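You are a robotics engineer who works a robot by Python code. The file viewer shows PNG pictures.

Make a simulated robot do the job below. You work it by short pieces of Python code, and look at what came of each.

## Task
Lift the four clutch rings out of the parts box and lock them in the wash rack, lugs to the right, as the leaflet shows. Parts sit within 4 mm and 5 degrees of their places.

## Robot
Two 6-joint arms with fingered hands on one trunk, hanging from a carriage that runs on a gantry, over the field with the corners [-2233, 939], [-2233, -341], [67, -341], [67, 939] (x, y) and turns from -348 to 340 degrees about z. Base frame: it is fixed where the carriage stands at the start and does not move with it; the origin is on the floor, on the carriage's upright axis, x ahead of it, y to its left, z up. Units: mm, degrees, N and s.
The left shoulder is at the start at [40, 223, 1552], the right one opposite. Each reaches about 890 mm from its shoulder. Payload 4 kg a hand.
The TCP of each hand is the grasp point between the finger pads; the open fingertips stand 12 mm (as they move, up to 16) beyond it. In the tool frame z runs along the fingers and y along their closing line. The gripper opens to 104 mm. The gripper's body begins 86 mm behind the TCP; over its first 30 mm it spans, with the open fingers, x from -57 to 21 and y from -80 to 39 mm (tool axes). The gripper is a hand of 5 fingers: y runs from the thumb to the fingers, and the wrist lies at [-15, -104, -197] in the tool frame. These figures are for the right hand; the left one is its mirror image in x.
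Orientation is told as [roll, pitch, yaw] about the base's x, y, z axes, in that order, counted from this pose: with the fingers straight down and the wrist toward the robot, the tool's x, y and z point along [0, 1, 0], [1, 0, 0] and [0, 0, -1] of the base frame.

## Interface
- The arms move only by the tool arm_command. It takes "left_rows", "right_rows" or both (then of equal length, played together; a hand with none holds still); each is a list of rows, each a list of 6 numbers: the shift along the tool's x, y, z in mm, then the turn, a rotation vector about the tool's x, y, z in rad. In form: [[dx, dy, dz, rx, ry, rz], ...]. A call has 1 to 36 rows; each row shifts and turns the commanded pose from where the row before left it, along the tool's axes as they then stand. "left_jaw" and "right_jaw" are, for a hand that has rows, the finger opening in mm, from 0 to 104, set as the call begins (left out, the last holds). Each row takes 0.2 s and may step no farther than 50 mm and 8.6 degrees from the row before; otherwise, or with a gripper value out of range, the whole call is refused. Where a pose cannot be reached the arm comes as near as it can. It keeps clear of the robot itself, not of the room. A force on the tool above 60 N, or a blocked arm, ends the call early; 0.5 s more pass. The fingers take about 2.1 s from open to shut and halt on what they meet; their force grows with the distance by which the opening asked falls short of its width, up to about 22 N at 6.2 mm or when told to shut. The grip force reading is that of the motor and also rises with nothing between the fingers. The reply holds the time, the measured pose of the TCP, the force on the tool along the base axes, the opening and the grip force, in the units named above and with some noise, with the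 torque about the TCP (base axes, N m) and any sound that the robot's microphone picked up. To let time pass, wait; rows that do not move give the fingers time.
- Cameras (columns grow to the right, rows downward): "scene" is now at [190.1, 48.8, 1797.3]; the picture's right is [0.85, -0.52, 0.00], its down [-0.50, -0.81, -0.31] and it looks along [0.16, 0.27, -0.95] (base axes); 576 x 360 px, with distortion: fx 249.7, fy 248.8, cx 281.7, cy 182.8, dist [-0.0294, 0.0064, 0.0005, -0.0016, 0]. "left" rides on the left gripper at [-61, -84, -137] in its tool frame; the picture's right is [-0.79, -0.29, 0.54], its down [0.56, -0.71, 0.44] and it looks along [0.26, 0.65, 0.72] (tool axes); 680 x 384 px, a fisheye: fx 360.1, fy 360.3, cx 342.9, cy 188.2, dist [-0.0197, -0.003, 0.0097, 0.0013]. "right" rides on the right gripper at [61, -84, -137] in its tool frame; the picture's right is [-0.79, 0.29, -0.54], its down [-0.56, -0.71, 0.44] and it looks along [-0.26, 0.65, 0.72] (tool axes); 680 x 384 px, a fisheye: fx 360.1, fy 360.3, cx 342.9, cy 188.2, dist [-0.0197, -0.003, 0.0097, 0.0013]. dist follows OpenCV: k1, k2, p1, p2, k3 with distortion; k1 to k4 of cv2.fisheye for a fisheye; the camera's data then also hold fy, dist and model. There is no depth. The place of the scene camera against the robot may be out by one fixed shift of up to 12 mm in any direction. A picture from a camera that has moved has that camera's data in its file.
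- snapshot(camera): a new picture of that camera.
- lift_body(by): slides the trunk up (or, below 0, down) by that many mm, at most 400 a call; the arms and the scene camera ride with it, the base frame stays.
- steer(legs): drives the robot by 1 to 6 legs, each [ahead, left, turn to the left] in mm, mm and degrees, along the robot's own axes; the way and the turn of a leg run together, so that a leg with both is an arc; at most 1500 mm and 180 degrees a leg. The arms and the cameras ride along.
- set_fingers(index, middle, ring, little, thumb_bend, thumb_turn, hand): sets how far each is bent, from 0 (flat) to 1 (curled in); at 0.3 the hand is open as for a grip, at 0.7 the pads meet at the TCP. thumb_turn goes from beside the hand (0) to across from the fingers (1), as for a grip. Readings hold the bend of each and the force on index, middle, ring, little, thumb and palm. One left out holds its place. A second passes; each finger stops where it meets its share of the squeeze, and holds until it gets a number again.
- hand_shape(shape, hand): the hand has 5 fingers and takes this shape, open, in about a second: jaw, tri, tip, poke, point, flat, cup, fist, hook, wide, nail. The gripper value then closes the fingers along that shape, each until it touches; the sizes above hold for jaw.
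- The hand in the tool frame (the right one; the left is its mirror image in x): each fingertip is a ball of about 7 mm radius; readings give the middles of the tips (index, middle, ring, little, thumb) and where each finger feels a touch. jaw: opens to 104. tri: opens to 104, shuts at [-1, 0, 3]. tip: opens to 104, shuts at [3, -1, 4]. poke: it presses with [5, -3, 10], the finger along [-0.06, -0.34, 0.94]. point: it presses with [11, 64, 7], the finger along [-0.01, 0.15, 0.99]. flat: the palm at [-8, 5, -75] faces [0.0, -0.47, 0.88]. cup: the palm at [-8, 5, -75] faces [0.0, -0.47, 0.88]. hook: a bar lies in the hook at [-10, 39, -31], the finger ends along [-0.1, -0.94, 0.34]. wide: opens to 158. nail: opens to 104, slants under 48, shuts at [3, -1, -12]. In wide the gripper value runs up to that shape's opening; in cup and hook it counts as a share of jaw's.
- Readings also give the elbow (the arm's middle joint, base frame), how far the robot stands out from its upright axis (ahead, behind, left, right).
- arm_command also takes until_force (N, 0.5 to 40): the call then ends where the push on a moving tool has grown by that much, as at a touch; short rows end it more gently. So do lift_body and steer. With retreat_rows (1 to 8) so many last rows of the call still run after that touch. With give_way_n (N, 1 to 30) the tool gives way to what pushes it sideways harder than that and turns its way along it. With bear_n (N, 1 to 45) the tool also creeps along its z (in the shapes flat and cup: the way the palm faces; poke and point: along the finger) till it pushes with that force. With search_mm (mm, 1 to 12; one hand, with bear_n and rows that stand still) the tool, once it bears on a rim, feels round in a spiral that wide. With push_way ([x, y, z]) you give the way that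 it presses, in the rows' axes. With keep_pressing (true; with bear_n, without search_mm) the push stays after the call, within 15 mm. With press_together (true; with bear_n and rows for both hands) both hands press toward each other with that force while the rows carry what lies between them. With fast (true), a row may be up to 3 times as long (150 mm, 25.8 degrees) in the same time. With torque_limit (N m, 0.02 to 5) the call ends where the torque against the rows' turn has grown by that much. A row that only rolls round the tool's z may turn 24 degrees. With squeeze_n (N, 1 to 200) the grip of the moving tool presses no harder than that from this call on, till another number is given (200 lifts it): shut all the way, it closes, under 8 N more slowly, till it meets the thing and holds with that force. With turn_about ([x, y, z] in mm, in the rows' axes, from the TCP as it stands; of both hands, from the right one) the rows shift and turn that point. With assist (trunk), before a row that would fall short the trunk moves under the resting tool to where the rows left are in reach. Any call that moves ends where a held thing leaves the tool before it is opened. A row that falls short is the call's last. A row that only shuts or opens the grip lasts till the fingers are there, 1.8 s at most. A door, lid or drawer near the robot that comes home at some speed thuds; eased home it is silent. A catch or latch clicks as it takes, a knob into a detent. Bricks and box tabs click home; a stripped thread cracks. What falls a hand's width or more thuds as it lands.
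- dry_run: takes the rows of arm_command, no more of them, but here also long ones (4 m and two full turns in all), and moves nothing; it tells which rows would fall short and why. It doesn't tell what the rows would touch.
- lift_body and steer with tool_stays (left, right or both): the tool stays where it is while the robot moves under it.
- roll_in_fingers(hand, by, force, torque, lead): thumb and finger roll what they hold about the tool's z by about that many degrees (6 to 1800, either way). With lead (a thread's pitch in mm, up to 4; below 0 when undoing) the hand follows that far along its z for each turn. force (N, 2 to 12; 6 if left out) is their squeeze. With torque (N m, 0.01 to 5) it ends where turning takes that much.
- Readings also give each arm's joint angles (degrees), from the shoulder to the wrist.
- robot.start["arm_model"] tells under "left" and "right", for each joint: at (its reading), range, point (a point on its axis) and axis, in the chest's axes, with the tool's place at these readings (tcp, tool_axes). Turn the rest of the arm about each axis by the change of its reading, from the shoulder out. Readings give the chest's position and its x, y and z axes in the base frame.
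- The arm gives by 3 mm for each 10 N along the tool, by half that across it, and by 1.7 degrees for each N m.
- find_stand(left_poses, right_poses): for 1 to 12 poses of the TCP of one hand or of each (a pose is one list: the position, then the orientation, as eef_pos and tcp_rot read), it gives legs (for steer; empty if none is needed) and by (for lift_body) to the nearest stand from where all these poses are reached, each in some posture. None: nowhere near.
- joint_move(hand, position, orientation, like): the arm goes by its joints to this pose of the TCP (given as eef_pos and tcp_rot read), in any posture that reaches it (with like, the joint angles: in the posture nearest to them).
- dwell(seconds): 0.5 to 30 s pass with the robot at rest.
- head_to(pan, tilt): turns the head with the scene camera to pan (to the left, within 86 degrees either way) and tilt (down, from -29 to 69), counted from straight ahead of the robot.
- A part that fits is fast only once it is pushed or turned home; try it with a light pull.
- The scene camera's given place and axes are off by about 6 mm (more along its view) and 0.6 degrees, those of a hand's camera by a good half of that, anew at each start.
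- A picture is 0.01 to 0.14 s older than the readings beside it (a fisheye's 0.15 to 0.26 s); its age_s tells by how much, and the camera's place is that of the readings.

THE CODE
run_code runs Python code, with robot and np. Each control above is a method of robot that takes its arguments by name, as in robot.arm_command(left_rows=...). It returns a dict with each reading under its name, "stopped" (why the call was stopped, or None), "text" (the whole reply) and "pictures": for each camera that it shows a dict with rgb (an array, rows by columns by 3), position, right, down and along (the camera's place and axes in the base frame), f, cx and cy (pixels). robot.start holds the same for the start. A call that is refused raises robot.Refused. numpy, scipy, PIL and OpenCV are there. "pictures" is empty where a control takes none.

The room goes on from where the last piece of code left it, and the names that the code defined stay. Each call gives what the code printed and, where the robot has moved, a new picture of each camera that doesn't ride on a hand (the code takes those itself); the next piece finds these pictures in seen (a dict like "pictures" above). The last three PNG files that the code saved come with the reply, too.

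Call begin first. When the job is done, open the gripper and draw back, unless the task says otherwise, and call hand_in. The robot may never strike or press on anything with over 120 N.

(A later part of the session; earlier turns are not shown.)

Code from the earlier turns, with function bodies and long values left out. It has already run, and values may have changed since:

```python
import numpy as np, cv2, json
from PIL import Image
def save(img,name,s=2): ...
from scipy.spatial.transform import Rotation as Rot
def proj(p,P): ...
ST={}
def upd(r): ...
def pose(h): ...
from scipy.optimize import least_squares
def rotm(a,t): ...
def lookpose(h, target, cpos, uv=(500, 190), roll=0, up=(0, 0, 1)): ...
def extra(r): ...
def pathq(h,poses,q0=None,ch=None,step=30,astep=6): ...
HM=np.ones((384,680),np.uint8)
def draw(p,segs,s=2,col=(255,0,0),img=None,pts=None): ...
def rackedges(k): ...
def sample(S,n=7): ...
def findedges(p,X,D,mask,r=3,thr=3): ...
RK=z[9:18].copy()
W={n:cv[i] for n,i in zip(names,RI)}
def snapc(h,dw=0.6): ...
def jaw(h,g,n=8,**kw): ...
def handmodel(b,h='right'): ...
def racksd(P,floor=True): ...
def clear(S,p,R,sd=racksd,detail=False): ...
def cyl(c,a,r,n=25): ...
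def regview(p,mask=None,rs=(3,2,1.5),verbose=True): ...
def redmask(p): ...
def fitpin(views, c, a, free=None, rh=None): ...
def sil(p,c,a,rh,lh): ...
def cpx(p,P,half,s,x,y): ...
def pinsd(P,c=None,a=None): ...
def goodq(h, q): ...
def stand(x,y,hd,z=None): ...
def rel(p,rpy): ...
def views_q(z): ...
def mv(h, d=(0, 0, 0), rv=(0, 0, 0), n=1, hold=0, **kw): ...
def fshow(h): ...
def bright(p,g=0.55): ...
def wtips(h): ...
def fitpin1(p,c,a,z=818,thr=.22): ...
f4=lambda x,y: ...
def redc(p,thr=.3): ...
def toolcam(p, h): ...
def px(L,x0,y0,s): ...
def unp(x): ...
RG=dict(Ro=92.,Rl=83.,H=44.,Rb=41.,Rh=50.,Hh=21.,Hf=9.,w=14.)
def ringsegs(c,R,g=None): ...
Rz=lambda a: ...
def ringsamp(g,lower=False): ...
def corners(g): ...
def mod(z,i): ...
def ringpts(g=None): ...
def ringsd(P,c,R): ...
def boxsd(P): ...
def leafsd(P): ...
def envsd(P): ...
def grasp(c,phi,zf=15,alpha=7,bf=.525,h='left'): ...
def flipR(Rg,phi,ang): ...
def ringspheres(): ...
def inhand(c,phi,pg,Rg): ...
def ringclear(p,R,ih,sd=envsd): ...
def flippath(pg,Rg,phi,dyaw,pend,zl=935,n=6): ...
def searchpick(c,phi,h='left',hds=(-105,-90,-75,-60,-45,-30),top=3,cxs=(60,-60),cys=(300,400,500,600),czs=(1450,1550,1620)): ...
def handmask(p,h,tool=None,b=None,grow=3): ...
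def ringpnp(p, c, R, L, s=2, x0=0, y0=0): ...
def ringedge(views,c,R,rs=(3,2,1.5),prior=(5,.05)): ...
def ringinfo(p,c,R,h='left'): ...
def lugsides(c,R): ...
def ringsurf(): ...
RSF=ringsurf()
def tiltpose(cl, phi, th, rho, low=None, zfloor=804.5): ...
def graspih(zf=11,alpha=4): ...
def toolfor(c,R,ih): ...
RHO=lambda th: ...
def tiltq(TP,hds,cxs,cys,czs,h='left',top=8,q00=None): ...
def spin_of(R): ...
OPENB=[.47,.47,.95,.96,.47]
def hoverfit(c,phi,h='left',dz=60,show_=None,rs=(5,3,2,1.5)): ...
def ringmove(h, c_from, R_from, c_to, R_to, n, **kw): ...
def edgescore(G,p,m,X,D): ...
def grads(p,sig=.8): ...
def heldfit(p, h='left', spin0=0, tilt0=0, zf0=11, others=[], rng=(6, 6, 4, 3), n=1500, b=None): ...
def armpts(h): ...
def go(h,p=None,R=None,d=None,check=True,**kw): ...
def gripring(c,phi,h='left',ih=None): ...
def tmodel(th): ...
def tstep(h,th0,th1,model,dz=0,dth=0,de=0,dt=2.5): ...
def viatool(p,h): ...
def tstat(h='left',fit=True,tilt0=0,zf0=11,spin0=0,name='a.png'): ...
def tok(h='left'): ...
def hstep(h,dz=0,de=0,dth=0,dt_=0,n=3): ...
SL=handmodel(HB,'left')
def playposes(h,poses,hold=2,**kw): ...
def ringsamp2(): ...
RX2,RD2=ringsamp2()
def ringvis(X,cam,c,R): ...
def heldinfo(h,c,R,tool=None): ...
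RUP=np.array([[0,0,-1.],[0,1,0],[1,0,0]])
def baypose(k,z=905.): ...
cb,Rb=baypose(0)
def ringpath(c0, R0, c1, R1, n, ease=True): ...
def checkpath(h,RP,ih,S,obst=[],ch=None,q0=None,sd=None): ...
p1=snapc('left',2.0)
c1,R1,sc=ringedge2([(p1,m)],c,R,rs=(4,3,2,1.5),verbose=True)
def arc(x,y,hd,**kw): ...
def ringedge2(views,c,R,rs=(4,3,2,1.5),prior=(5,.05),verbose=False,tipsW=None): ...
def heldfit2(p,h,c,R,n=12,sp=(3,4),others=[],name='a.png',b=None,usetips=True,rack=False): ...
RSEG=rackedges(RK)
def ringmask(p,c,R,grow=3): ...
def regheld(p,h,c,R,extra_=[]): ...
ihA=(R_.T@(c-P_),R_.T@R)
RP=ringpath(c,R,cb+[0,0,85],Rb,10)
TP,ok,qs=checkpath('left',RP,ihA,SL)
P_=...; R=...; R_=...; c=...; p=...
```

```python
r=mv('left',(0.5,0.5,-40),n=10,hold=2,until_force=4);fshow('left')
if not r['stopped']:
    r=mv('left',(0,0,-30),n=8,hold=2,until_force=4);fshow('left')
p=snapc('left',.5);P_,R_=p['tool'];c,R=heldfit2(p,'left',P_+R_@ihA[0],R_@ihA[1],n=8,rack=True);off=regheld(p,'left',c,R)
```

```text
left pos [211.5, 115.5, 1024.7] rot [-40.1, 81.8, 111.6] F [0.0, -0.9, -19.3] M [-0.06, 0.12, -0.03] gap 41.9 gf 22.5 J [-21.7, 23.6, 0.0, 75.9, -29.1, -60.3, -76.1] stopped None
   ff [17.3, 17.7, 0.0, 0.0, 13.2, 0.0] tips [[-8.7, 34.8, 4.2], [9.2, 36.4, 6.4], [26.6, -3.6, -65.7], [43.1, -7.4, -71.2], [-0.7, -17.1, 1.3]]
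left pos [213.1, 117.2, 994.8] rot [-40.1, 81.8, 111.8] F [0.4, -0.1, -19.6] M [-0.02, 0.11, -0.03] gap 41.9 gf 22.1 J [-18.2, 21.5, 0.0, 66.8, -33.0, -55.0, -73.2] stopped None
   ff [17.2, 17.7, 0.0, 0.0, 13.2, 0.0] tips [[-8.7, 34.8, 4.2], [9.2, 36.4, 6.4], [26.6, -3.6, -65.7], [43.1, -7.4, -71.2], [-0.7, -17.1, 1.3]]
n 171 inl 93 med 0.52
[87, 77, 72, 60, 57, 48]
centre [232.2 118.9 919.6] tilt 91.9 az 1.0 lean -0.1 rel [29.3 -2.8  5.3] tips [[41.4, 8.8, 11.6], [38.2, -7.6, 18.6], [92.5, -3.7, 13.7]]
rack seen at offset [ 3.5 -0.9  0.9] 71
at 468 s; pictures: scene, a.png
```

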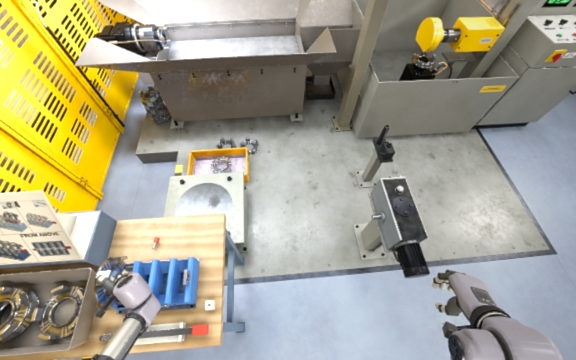

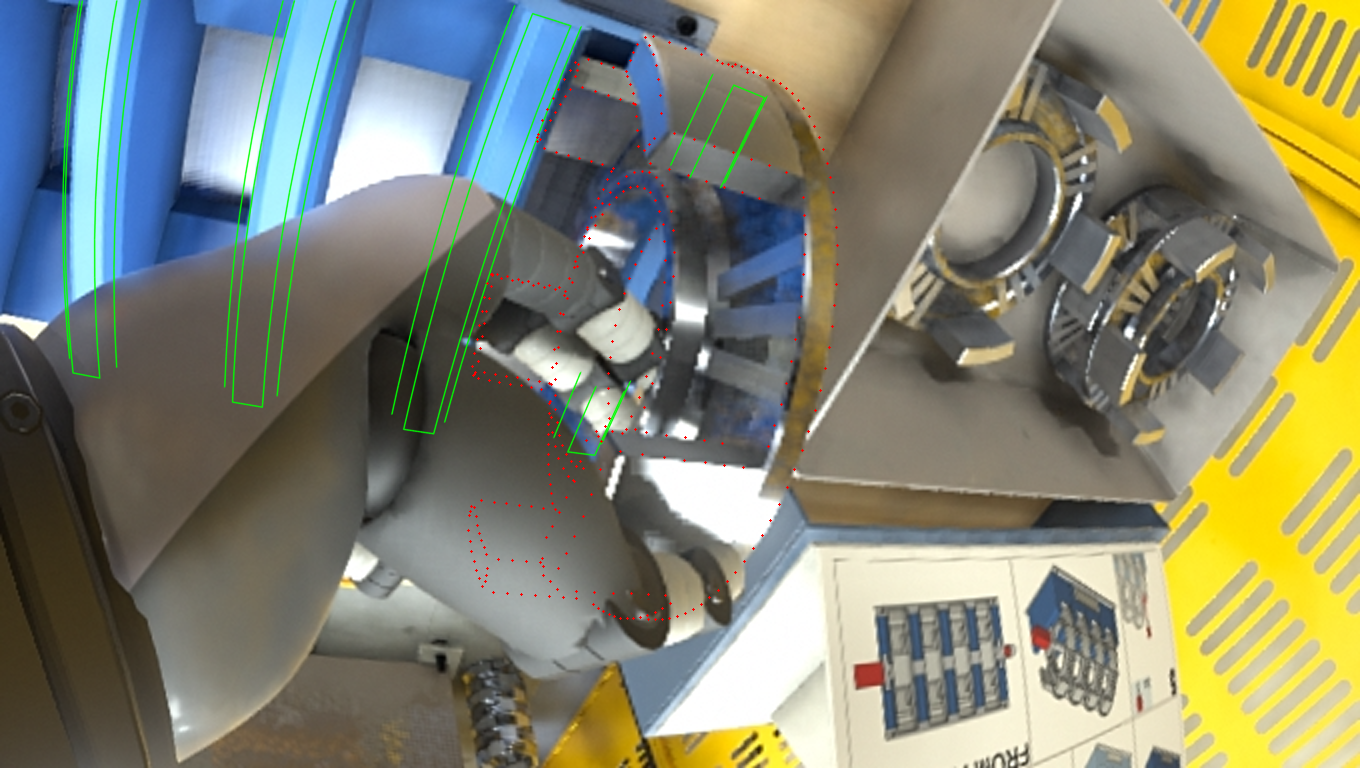

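```python
r=mv('left',(0,0,-22),n=11,hold=2,until_force=4);fshow('left')
for i in range(8):
    if ST['left_contact_force'][2]>-4: break
    r=mv('left',(0,0,-1.5),n=1,hold=2);print(ST['left_eef_pos'],ST['left_contact_force'],ST['left_moment'],ST['left_finger forces'])
p=snapc('left',.5);P_,R_=p['tool'];c,R=heldfit2(p,'left',P_+R_@ihA[0],R_@ihA[1],n=8,rack=True);off=regheld(p,'left',c,R);fshow('left')
```

```text
left pos [211.5, 117.0, 984.4] rot [-40.1, 81.8, 111.5] F [0.3, -0.4, -19.7] M [-0.02, 0.11, -0.02] gap 41.5 gf 21.9 J [-17.0, 20.8, 0.0, 63.6, -34.7, -53.3, -71.9] stopped stopped in row 7 (left hand): the force on the tool changed by as much as was asked; the commanded pose now lies on the row's line, as far along as the tool got
   ff [17.3, 16.9, 0.1, 0.1, 14.6, 0.1] tips [[-9.2, 34.1, 3.4], [9.2, 36.4, 6.4], [26.6, -3.6, -65.7], [43.1, -7.4, -71.2], [-1.3, -18.2, -0.3]]
[212.2, 117.4, 984.2] [-0.4, 3.6, -11.4] [0.05, 0.12, -0.01] [14.8, 15.5, 0.0, 0.1, 16.3, 0.1]
[213.4, 117.4, 984.2] [-1.5, 4.1, -9.2] [0.1, 0.08, 0.01] [13.6, 14.7, 0.0, 0.0, 17.1, 0.1]
[213.5, 117.5, 983.8] [-0.2, 4.5, -8.8] [0.03, 0.11, 0.01] [13.4, 13.9, 0.0, 0.0, 17.5, 0.0]
[213.4, 115.7, 981.4] [-0.9, 3.9, -8.4] [0.05, 0.08, 0.02] [12.1, 14.0, 0.0, 0.1, 17.8, 0.0]
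[214.4, 117.5, 980.9] [-0.2, 4.8, -4.4] [0.05, 0.07, 0.07] [11.6, 12.7, 0.0, 0.0, 18.8, 0.0]
[214.4, 117.4, 980.6] [-0.6, 4.5, -3.9] [0.02, 0.04, 0.03] [11.0, 12.0, 0.1, 0.0, 19.5, 0.0]
n 151 inl 82 med 0.53
[83, 64, 61, 56, 54, 53]
centre [230.8 119.8 909.1] tilt 90.4 az 0.7 lean 1.1 rel [29.2 -0.5  4.7] tips [[41.4, 7.3, 10.1], [37.9, -8.0, 17.7], [92.8, -3.3, 13.4]]
rack seen at offset [2.5 0.7 0.7] 63
left pos [214.4, 117.4, 980.6] rot [-43.4, 82.0, 108.3] F [-1.0, 4.7, -2.4] M [0.05, 0.07, 0.05] gap 39.6 gf 22.3 J [-16.0, 20.5, 0.0, 61.5, -35.8, -52.5, -71.1] stopped None
   ff [10.9, 11.9, 0.1, 0.0, 19.3, 0.0] tips [[-7.6, 30.6, 4.1], [9.7, 32.7, 5.2], [26.6, -3.6, -65.7], [43.1, -7.4, -71.2], [-0.7, -21.4, 1.3]]
at 475 s; pictures: scene, a.png
```

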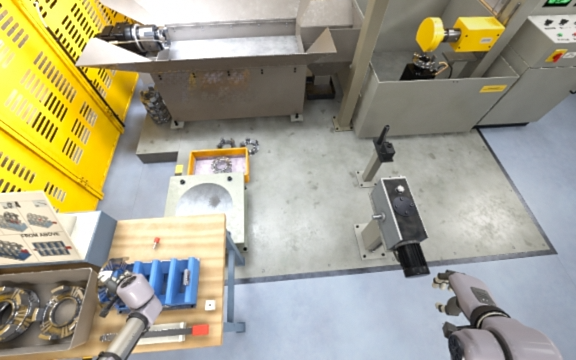

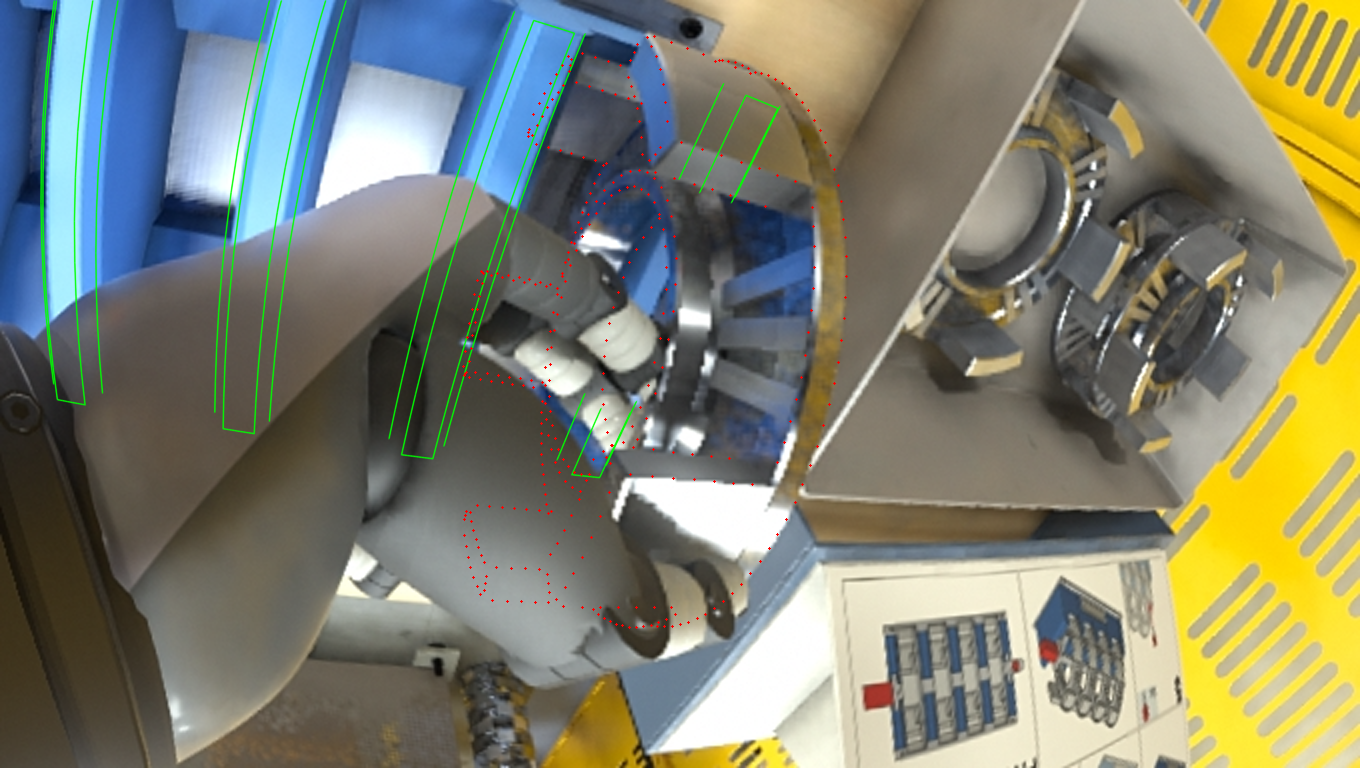

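```python
for i in range(5):
    F=np.array(ST['left_contact_force'])
    d=np.array([0,np.clip(F[1]*.35,-1.5,1.5),np.clip((F[2]+1)*.3,-1.5,1.5)])
    r=mv('left',d,n=1,hold=3);print(d.round(1),ST['left_eef_pos'],ST['left_contact_force'],ST['left_moment'],ST['left_finger forces'])
p=snapc('left',.5);P_,R_=p['tool'];c,R=heldfit2(p,'left',c,R,n=8,rack=True);off=regheld(p,'left',c,R);fshow('left')
```

```text
[ 0.   1.5 -0.4] [213.5, 117.3, 980.4] [-1.5, 2.5, -1.3] [0.1, 0.05, 0.01] [10.4, 11.4, 0.1, 0.0, 20.3, 0.1]
[ 0.   0.9 -0.1] [213.4, 117.3, 980.4] [-1.2, 2.5, -1.2] [0.09, 0.06, 0.0] [10.4, 11.8, 0.0, 0.0, 20.3, 0.0]
[ 0.   0.9 -0.1] [213.6, 117.4, 978.5] [-0.8, -2.1, 0.6] [0.02, 0.0, -0.01] [10.1, 9.8, 0.1, 0.0, 20.3, 0.0]
[ 0.  -0.7  0.5] [213.4, 117.3, 978.7] [-0.5, -2.6, -1.9] [-0.08, -0.05, 0.0] [11.3, 9.9, 0.1, 0.0, 19.7, 0.0]
[ 0.  -0.9 -0.3] [213.8, 117.2, 978.4] [-1.3, -3.6, 1.5] [-0.02, -0.02, -0.05] [10.5, 9.3, 0.0, 0.0, 20.4, 0.1]
n 150 inl 79 med 0.55
[80, 76, 74, 65, 64, 58]
centre [231.6 117.1 908.9] tilt 91.4 az -0.2 lean -1.2 rel [28.  -2.4  7. ] tips [[41.4, 8.2, 10.3], [38.0, -7.2, 18.5], [93.3, -4.8, 11.9]]
rack seen at offset [1.2 0.9 0.8] 55
left pos [213.8, 117.2, 978.6] rot [-43.4, 81.6, 108.6] F [-0.3, -2.5, 1.4] M [0.02, 0.03, -0.06] gap 37.0 gf 22.1 J [-15.9, 20.3, 0.0, 61.2, -35.6, -52.6, -71.2] stopped None
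   ff [11.1, 9.5, 0.0, 0.0, 21.3, 0.1] tips [[-8.0, 29.4, 4.6], [9.7, 30.9, 4.9], [26.6, -3.6, -65.7], [43.1, -7.4, -71.2], [-1.5, -23.7, 2.0]]
at 480 s; pictures: scene, a.png
```

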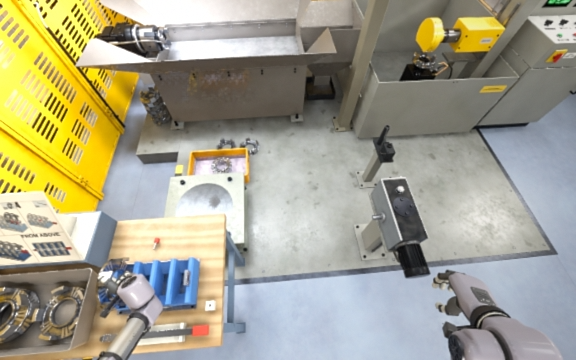

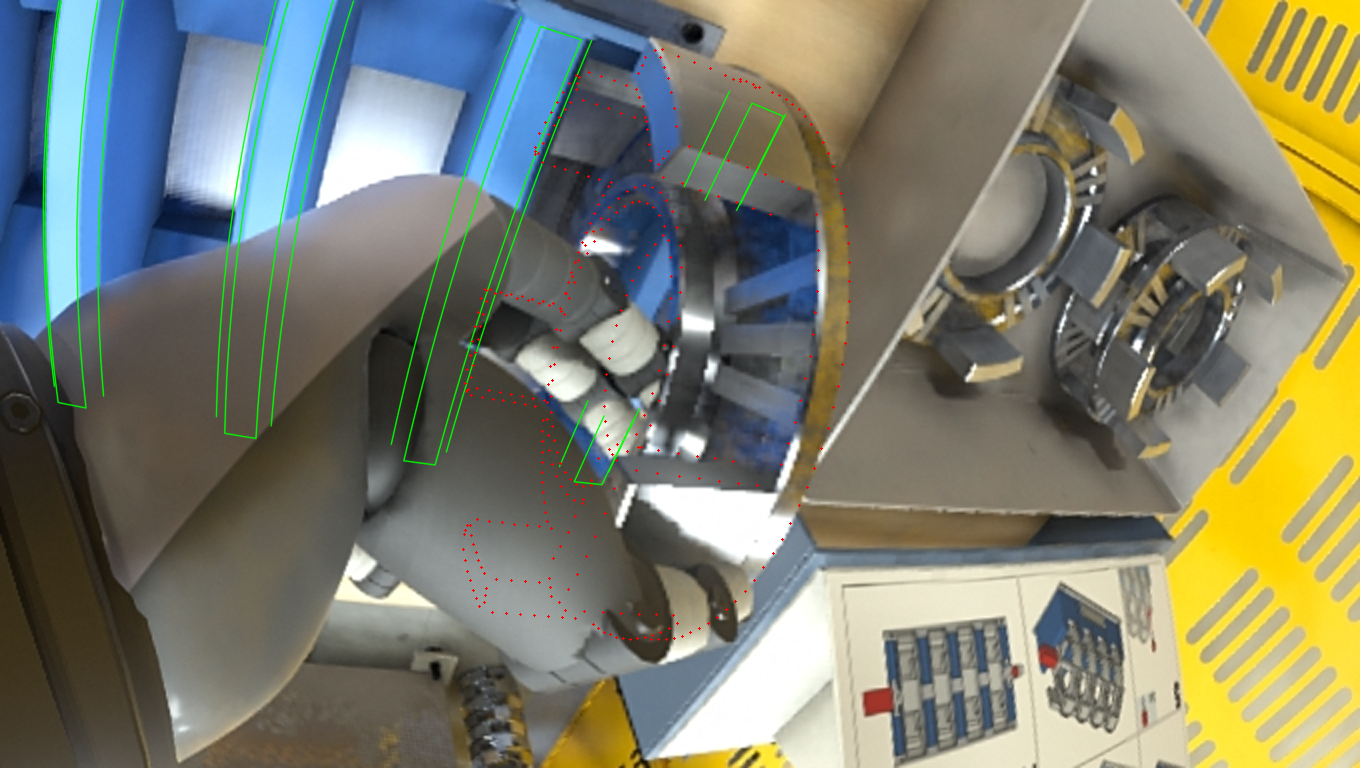

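```python
jaw('left',58,n=6);fshow('left');print(ST['left_bend'],ST['left_touch'])
PL=[(np.array([227.,118.2,907.]),RUP.copy())]
def fullsd(P): return np.minimum.reduce([envsd(P)]+[ringsd(P,*o_) for o_ in PL])
b=ST['left_bend'];S_=handmodel(b[:5],'left');P_,R_=pose('left')
for d in [(0,0,0),(-15,0,0),(-30,0,0),(-45,0,3),(-60,0,15),(-70,0,60)]:
    print(d,clear(S_,P_+d,R_,fullsd,True))
```

```text
left pos [212.7, 121.0, 980.0] rot [-43.6, 81.7, 108.5] F [-0.3, -0.6, -1.1] M [-0.04, -0.02, -0.02] gap 59.2 gf 0.0 J [-16.1, 20.2, 0.0, 61.5, -35.8, -52.8, -71.1] stopped None
   ff [0.4, 0.0, 0.1, 0.1, 0.1, 0.1] tips [[-8.9, 36.6, 4.8], [10.6, 35.8, 4.2], [26.6, -6.3, -54.9], [41.0, -9.5, -61.2], [-0.1, -36.2, 3.2]]
[0.46, 0.47, 0.95, 0.96, 0.48, 1.0] [[-15.4, 37.7, -11.8], None, None, None, None]
(0, 0, 0) {'index': -2.0, 'middle': 2.0, 'ring': 8.8, 'little': 24.0, 'thumb': 12.4, 'palm': 35.2, 'wrist': 79.0}
(-15, 0, 0) {'index': -0.7, 'middle': 7.2, 'ring': 23.8, 'little': 38.9, 'thumb': 12.4, 'palm': 48.4, 'wrist': 91.8}
(-30, 0, 0) {'index': 11.2, 'middle': 20.5, 'ring': 38.8, 'little': 53.9, 'thumb': 12.4, 'palm': 62.2, 'wrist': 105.1}
(-45, 0, 3) {'index': 25.4, 'middle': 34.4, 'ring': 53.6, 'little': 68.8, 'thumb': 18.0, 'palm': 71.0, 'wrist': 119.7}
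(-60, 0, 15) {'index': 27.5, 'middle': 35.5, 'ring': 68.0, 'little': 83.4, 'thumb': 36.2, 'palm': 84.8, 'wrist': 123.5}
(-70, 0, 60) {'index': 28.2, 'middle': 36.5, 'ring': 80.1, 'little': 97.7, 'thumb': 80.3, 'palm': 108.3, 'wrist': 162.5}
at 484 s; pictures: scene
```

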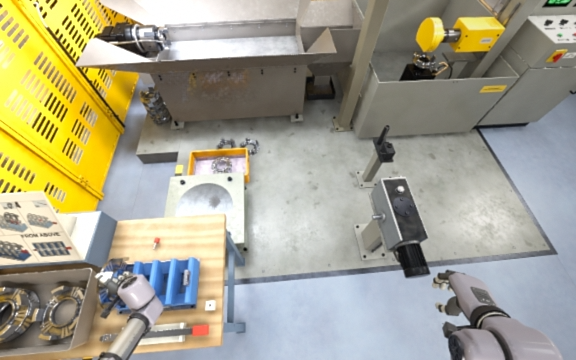

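```python
mv('left',(-2,-3,-4),n=2,hold=1);print(ST['left_finger forces'],ST['left_contact_force'])
r=mv('left',(-45,3,2),n=8,hold=1,until_force=4);print(r['stopped'],ST['left_finger forces'],ST['left_contact_force'])
if not r['stopped']:
    mv('left',(-25,0,45),n=4,hold=1)
    p=snapc('left',.7);save(p['rgb'],'b.png',2)
    m=handmask(p,'left',b=OPENB)
    c,R,sc=ringedge2([(p,m)],*PL[0],rs=(6,4,3,2,1.5),verbose=True);heldinfo('left',c,R);off=regheld(p,'left',c,R)
    im=draw(p,ringsegs(c,R));Image.fromarray(im).save('a.png')
```

```text
[0.0, 0.1, 0.0, 0.1, 0.1, 0.1] [0.2, -0.3, 0.8]
None [0.1, 0.0, 0.1, 0.1, 0.0, 0.0] [0.5, 0.2, 0.6]
n 315 inl 182 med 0.5
centre [225.4 119.2 909.9] tilt 89.5 az 0.9 lean -0.9 rel [29.  -0.4  7.3] tips [[71.9, 11.5, 79.4], [70.3, -5.2, 88.9], [142.7, -6.7, 82.0]]
rack seen at offset [ 0.3 -0.1  1.4] 78
at 489 s; pictures: scene, b.png, a.png
```

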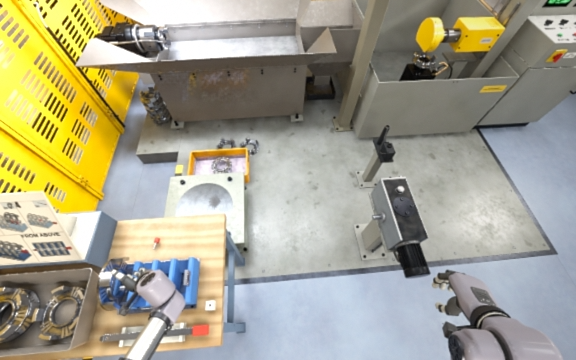

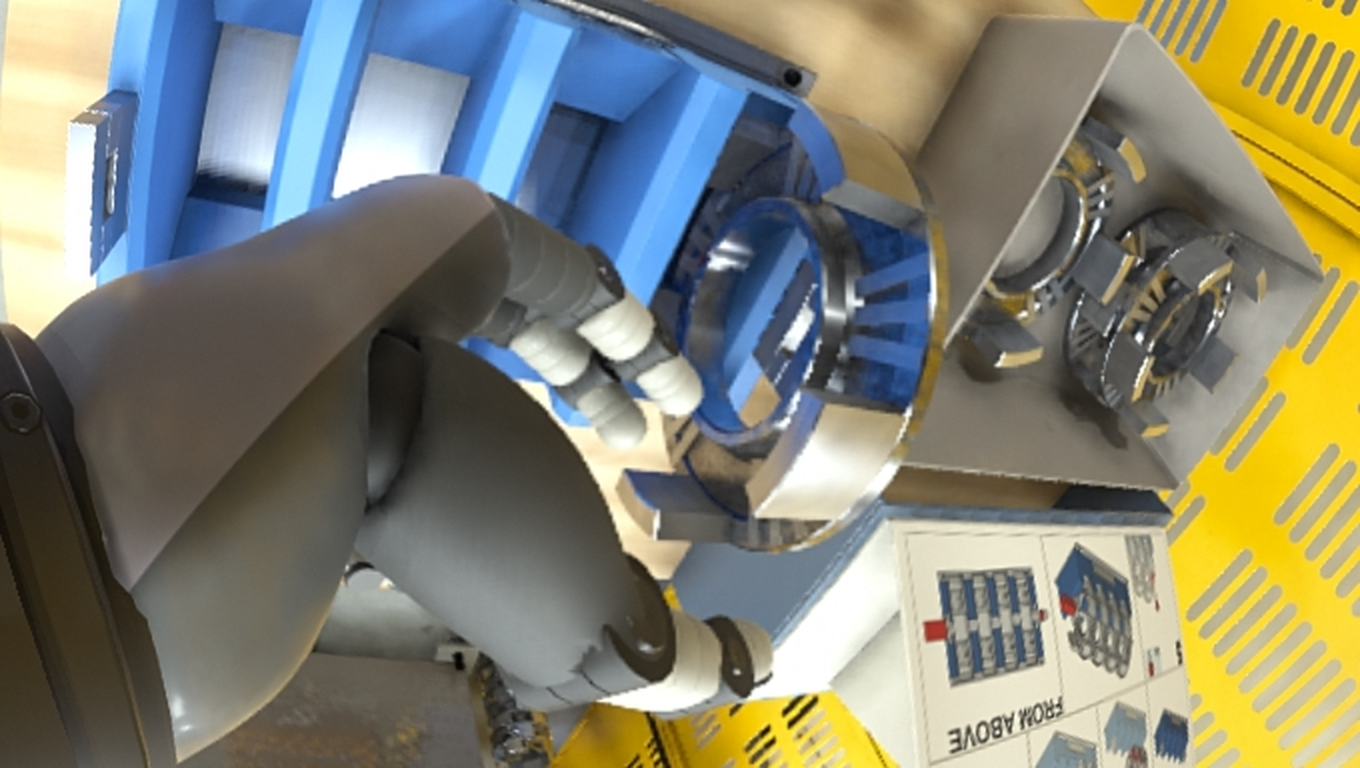

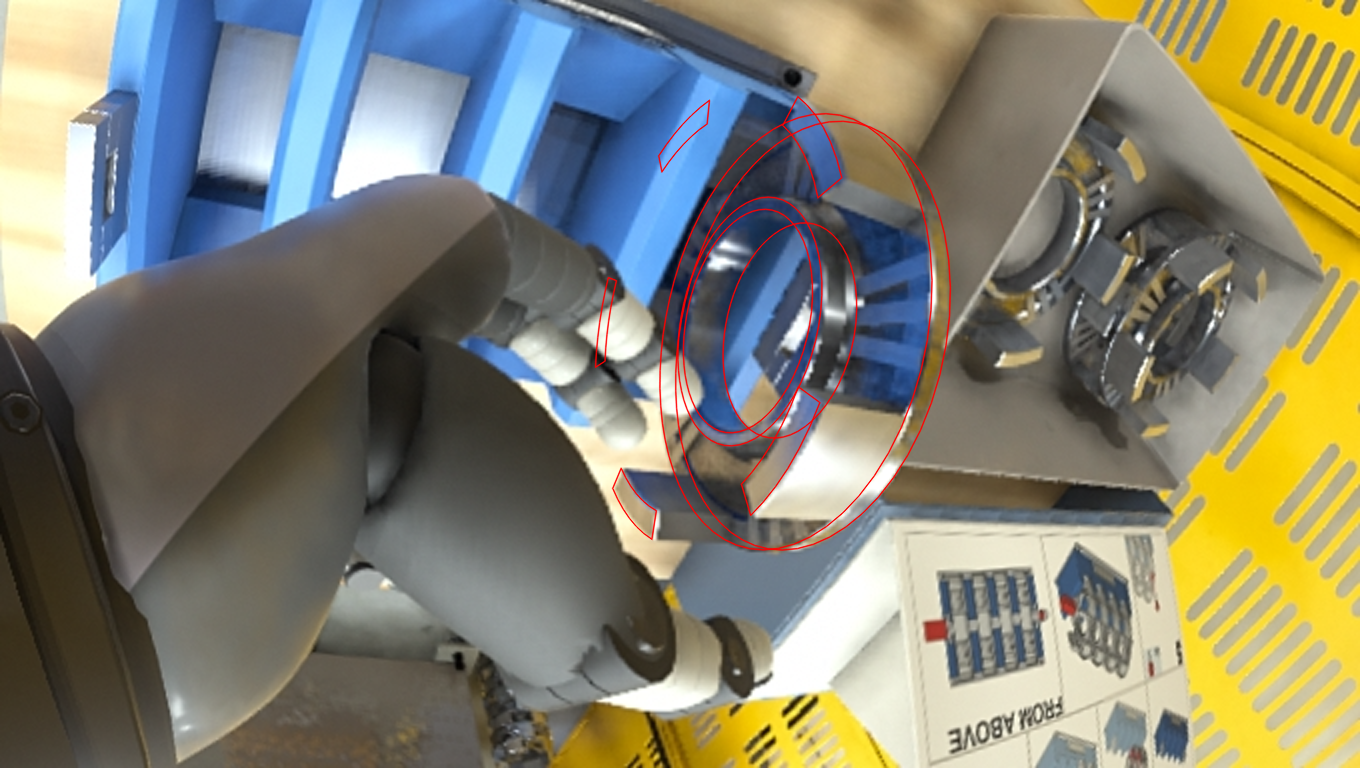

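```python
PL[0]=(c-off,R)
SO=handmodel(OPENB,'left')
def safeview(name,T,off,h='left',uv=(490,190),rolls=range(-180,180,15),S=None,minclr=35,sv=True):
    S=S or SO;T=np.array(T,float);best=None;p0,R0_=pose(h)
    for ro in rolls:
        pt,Rt=lookpose(h,T,T+np.array(off,float),uv=uv,roll=ro,up=(0,0,1) if abs(off[2])<.9*np.linalg.norm(off) else (0,-1,0))
        rv=Rot.from_matrix(R0_.T@Rt).as_rotvec()
        if np.linalg.norm(rv)>1.7: continue
        cl=min(clear(S,p0+(pt-p0)*t,R0_@Rot.from_rotvec(rv*t).as_matrix(),fullsd)+(1-t)*minclr for t in np.linspace(.1,1,8))
        if cl<minclr: continue
        qs,w,j=pathq(h,[(pt,Rt)]);g=min(goodq(h,q) for q in qs)
        if w>1 or j>30 or g<3: continue
        sc=min(g,20)-np.degrees(np.linalg.norm(rv))*.2
        if best is None or sc>best[0]: best=(sc,pt,Rt,ro,cl)
    if best is None: print(name,'no view');return
    go(h,best[1],best[2],quiet=True);W[name]=snapc(h,.8)
    if sv: save(W[name]['rgb'],name+'.png',2)
    return W[name]
W['r0']=p
mv('left',(-30,0,50),n=3)
T=[205,118,915]
safeview('r1',T,(-260,20,170));safeview('r2',T,(-60,190,230));safeview('r3',T,(-20,0,310))
```

```text
at 498 s; pictures: scene, r1.png, r2.png, r3.png
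```

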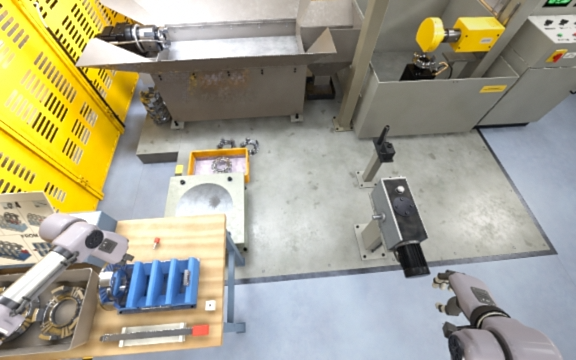

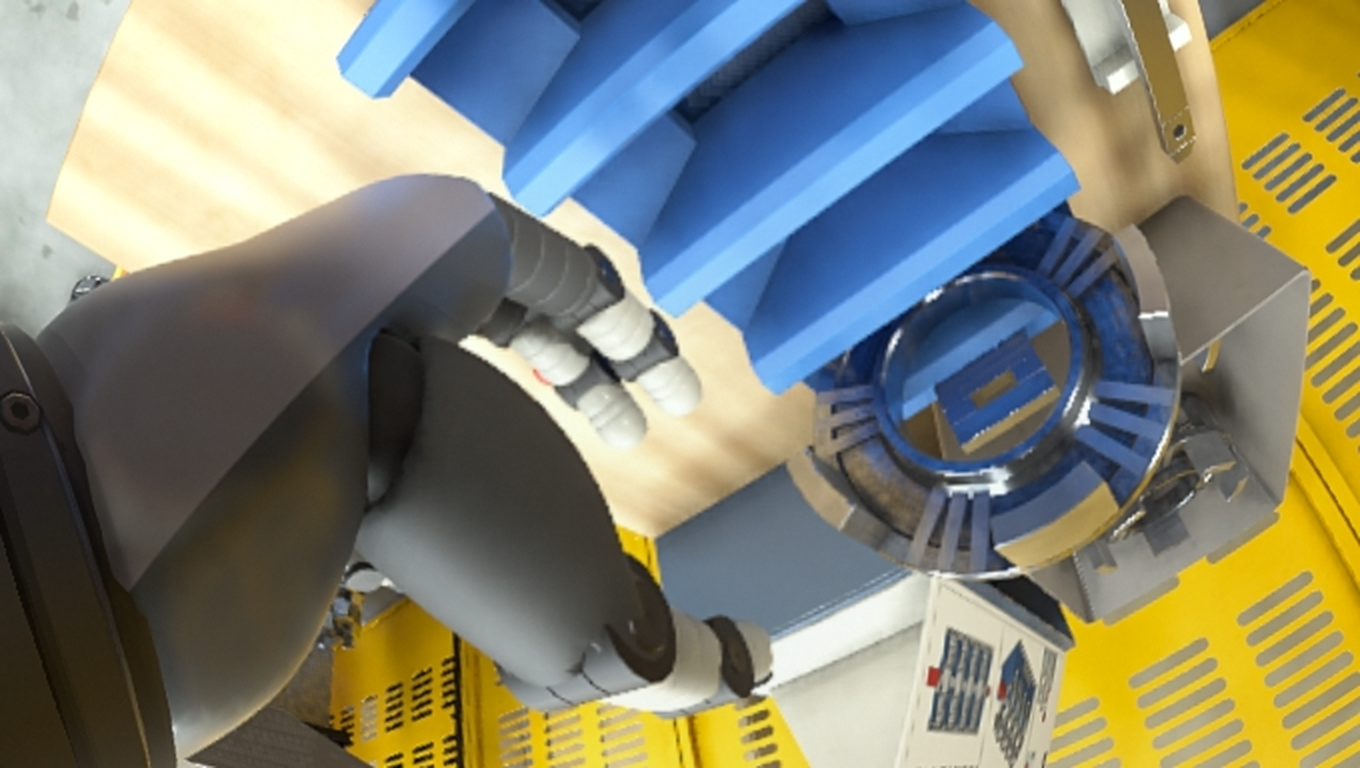

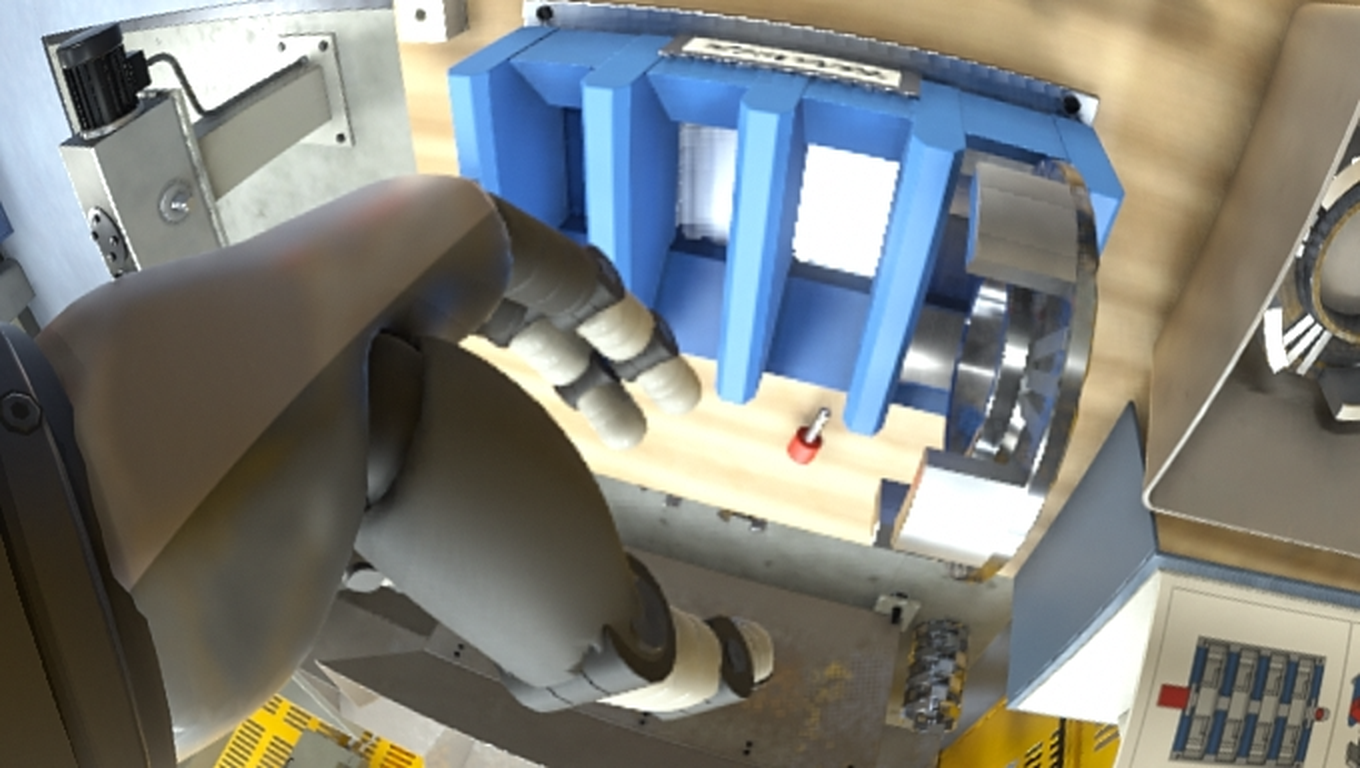

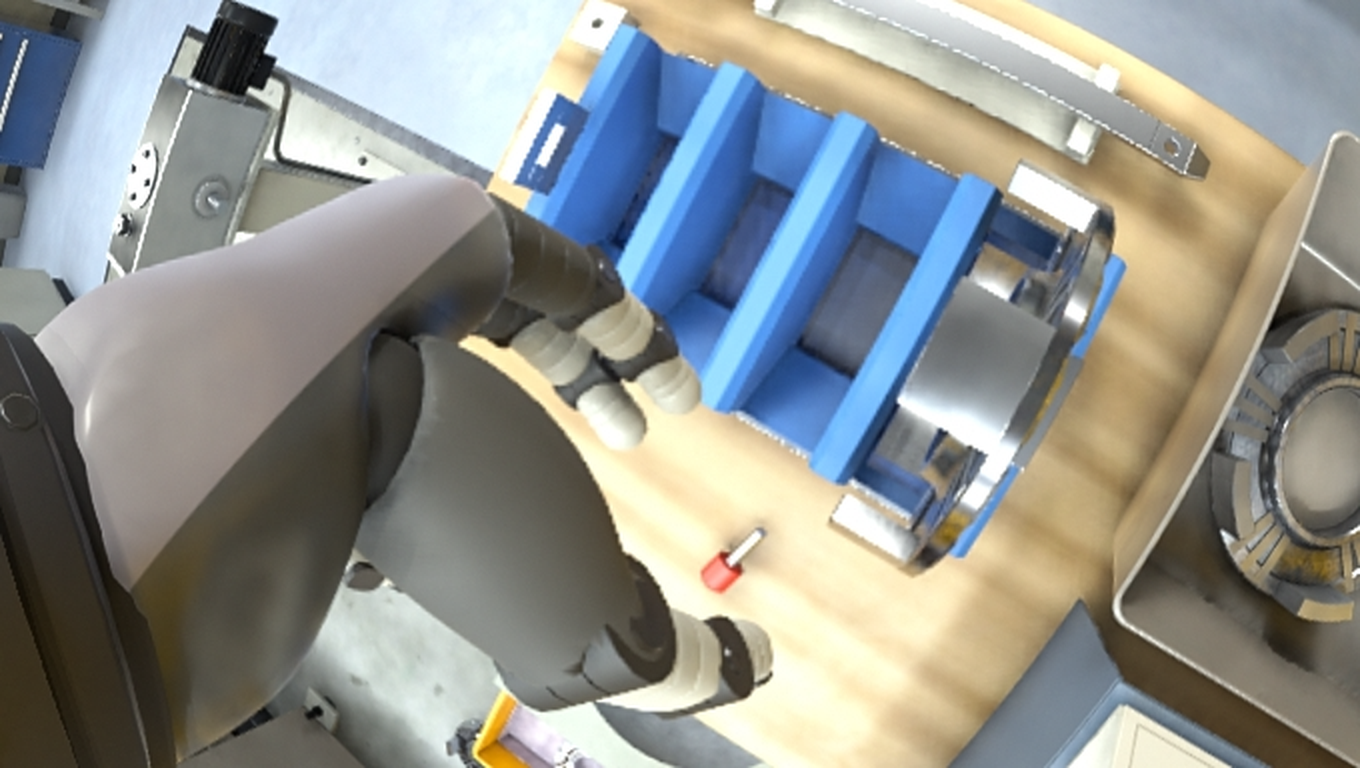

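```python
def rsamp(g):
    X=[];D=[];Ro,Rl,w,Rf,H=g['Ro'],g['Rl'],g['w'],g['Rf'],g['H']
    def arc_(r,z,ang):
        a=np.radians(ang);X.append(np.c_[r*np.cos(a),r*np.sin(a),z+0*a]);D.append(np.c_[-np.sin(a),np.cos(a),0*a])
    al=np.arange(0,360,8.);arc_(g['Rb'],g['Hh'],al);arc_(g['Rh'],g['Hh'],al);arc_(g['Rb'],0,al)
    al=np.arange(0,360,3.);arc_(Rf,0,al);arc_(Rf,g['Hf'],al[np.abs((al+36)%72-36)>16])
    for k in range(5):
        a=72*k+np.linspace(-.8,.8,7)*w;arc_(Ro,H,a);arc_(Rl,H,a)
        for sg in(-1,1):
            a=np.radians(72*k+sg*w);r=Rl+(Ro-Rl)*np.array([.3,.5,.7]);X.append(np.c_[r*np.cos(a),r*np.sin(a),H+0*r]);D.append(np.tile([np.cos(a),np.sin(a),0],(3,1)))
            z=np.linspace(13,39,7)
            for r in(Ro,Rl): X.append(np.c_[r*np.cos(a)+0*z,r*np.sin(a)+0*z,z]);D.append(np.tile([0,0,1.],(7,1)))
    return np.concatenate(X),np.concatenate(D)
def rackvis(X,cam):
    d=cam-X;d/=np.linalg.norm(d,axis=1,keepdims=True);ok=np.ones(len(X),bool)
    for t in np.arange(3,150,3.): ok&=racksd(X+d*t,False)>0
    return ok
c,R=PL[0];VS=[]
for n in['r0','r1','r2','r3']:
    q=W[n];m=handmask(q,'left',b=OPENB)&(HM>0).astype(np.uint8) if n!='r0' else handmask(q,'left',b=OPENB)
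    q=regview(q,mask=m&ringmask(q,c,R)&(HM>0).astype(np.uint8),rs=(4,3,2,1.5));X=rsamp(RG)[0]@R.T+c;cam=np.array(q['position'])
    VS.append((q,handmask(q,'left',b=OPENB),ringvis(X,cam,c,R)&rackvis(X,cam)))
keys=['Rf','Hf','Ro','Rl','H','w','Rb','Rh','Hh'];x=np.r_[np.zeros(6),[RG[k] for k in keys]];x0=x.copy()
def mod(x):
    X,D=rsamp(dict(zip(keys,x[6:])));R1=Rot.from_rotvec(x[3:6]).as_matrix()@R;return X@R1.T+c+x[:3],D@R1.T
for r_ in(5,4,3,2,2,1.5):
    X,D=mod(x);E=[findedges(q,X[v],D[v],m,r=r_,thr=4) for q,m,v in VS]
    def f(x):
        X=mod(x)[0];o_=np.concatenate([(((proj(q,X[v])-u)*nn).sum(1))[ok] for (q,m,v),(u,nn,ok) in zip(VS,E)])
        return np.r_[np.sign(o_)*np.sqrt(np.log1p((o_/.6)**2))*.6,(x-x0)[6:]/6]
    s=least_squares(f,x,x_scale='jac');x=s.x
G2=dict(zip(keys,x[6:].round(1)));print(G2,np.median(np.abs(s.fun)))
c2,R2=c+x[:3],Rot.from_rotvec(x[3:6]).as_matrix()@R;heldinfo('left',c2,R2)
ims=[]
for q,m,v in VS:
    X=mod(x)[0][v];im=cv2.resize(q['rgb'],None,fx=3,fy=3,interpolation=cv2.INTER_CUBIC)
    for u in (proj(q,X)+.5)*3-.5: cv2.circle(im,(int(round(u[0])),int(round(u[1]))),1,(255,0,0),-1)
    u=proj(q,c2)[0]*3;x0_=int(np.clip(u[0]-430,0,2040-800));y0_=int(np.clip(u[1]-400,0,1152-800));ims.append(im[y0_:y0_+800,x0_:x0_+800])
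Image.fromarray(np.vstack([np.hstack(ims[:2]),np.hstack(ims[2:])])).save('a.png')
```

```text
reg [-0.5 -0.8  0.8] [ 0.01 -0.04  0.04] 77
reg [-1.2 -0.8 -1.4] [ 0.07 -0.13 -0.  ] 178
reg [-2.2 -0.4  1.3] [-0.15 -0.04  0.  ] 189
reg [-0.   0.8  1.6] [-0.15  0.08 -0.02] 178
{'Rf': np.float64(89.3), 'Hf': np.float64(8.8), 'Ro': np.float64(89.8), 'Rl': np.float64(78.0), 'H': np.float64(42.2), 'w': np.float64(14.6), 'Rb': np.float64(44.1), 'Rh': np.float64(49.5), 'Hh': np.float64(19.5)} 0.41212250216683366
centre [226.  118.2 906.9] tilt 89.7 az 0.7 lean -0.9 rel [ 26.3 -53.7  11.1] tips [[136.5, -44.1, 93.9], [137.7, -61.4, 102.4], [176.0, -78.6, 42.9]]
at 498 s; pictures: a.png
```

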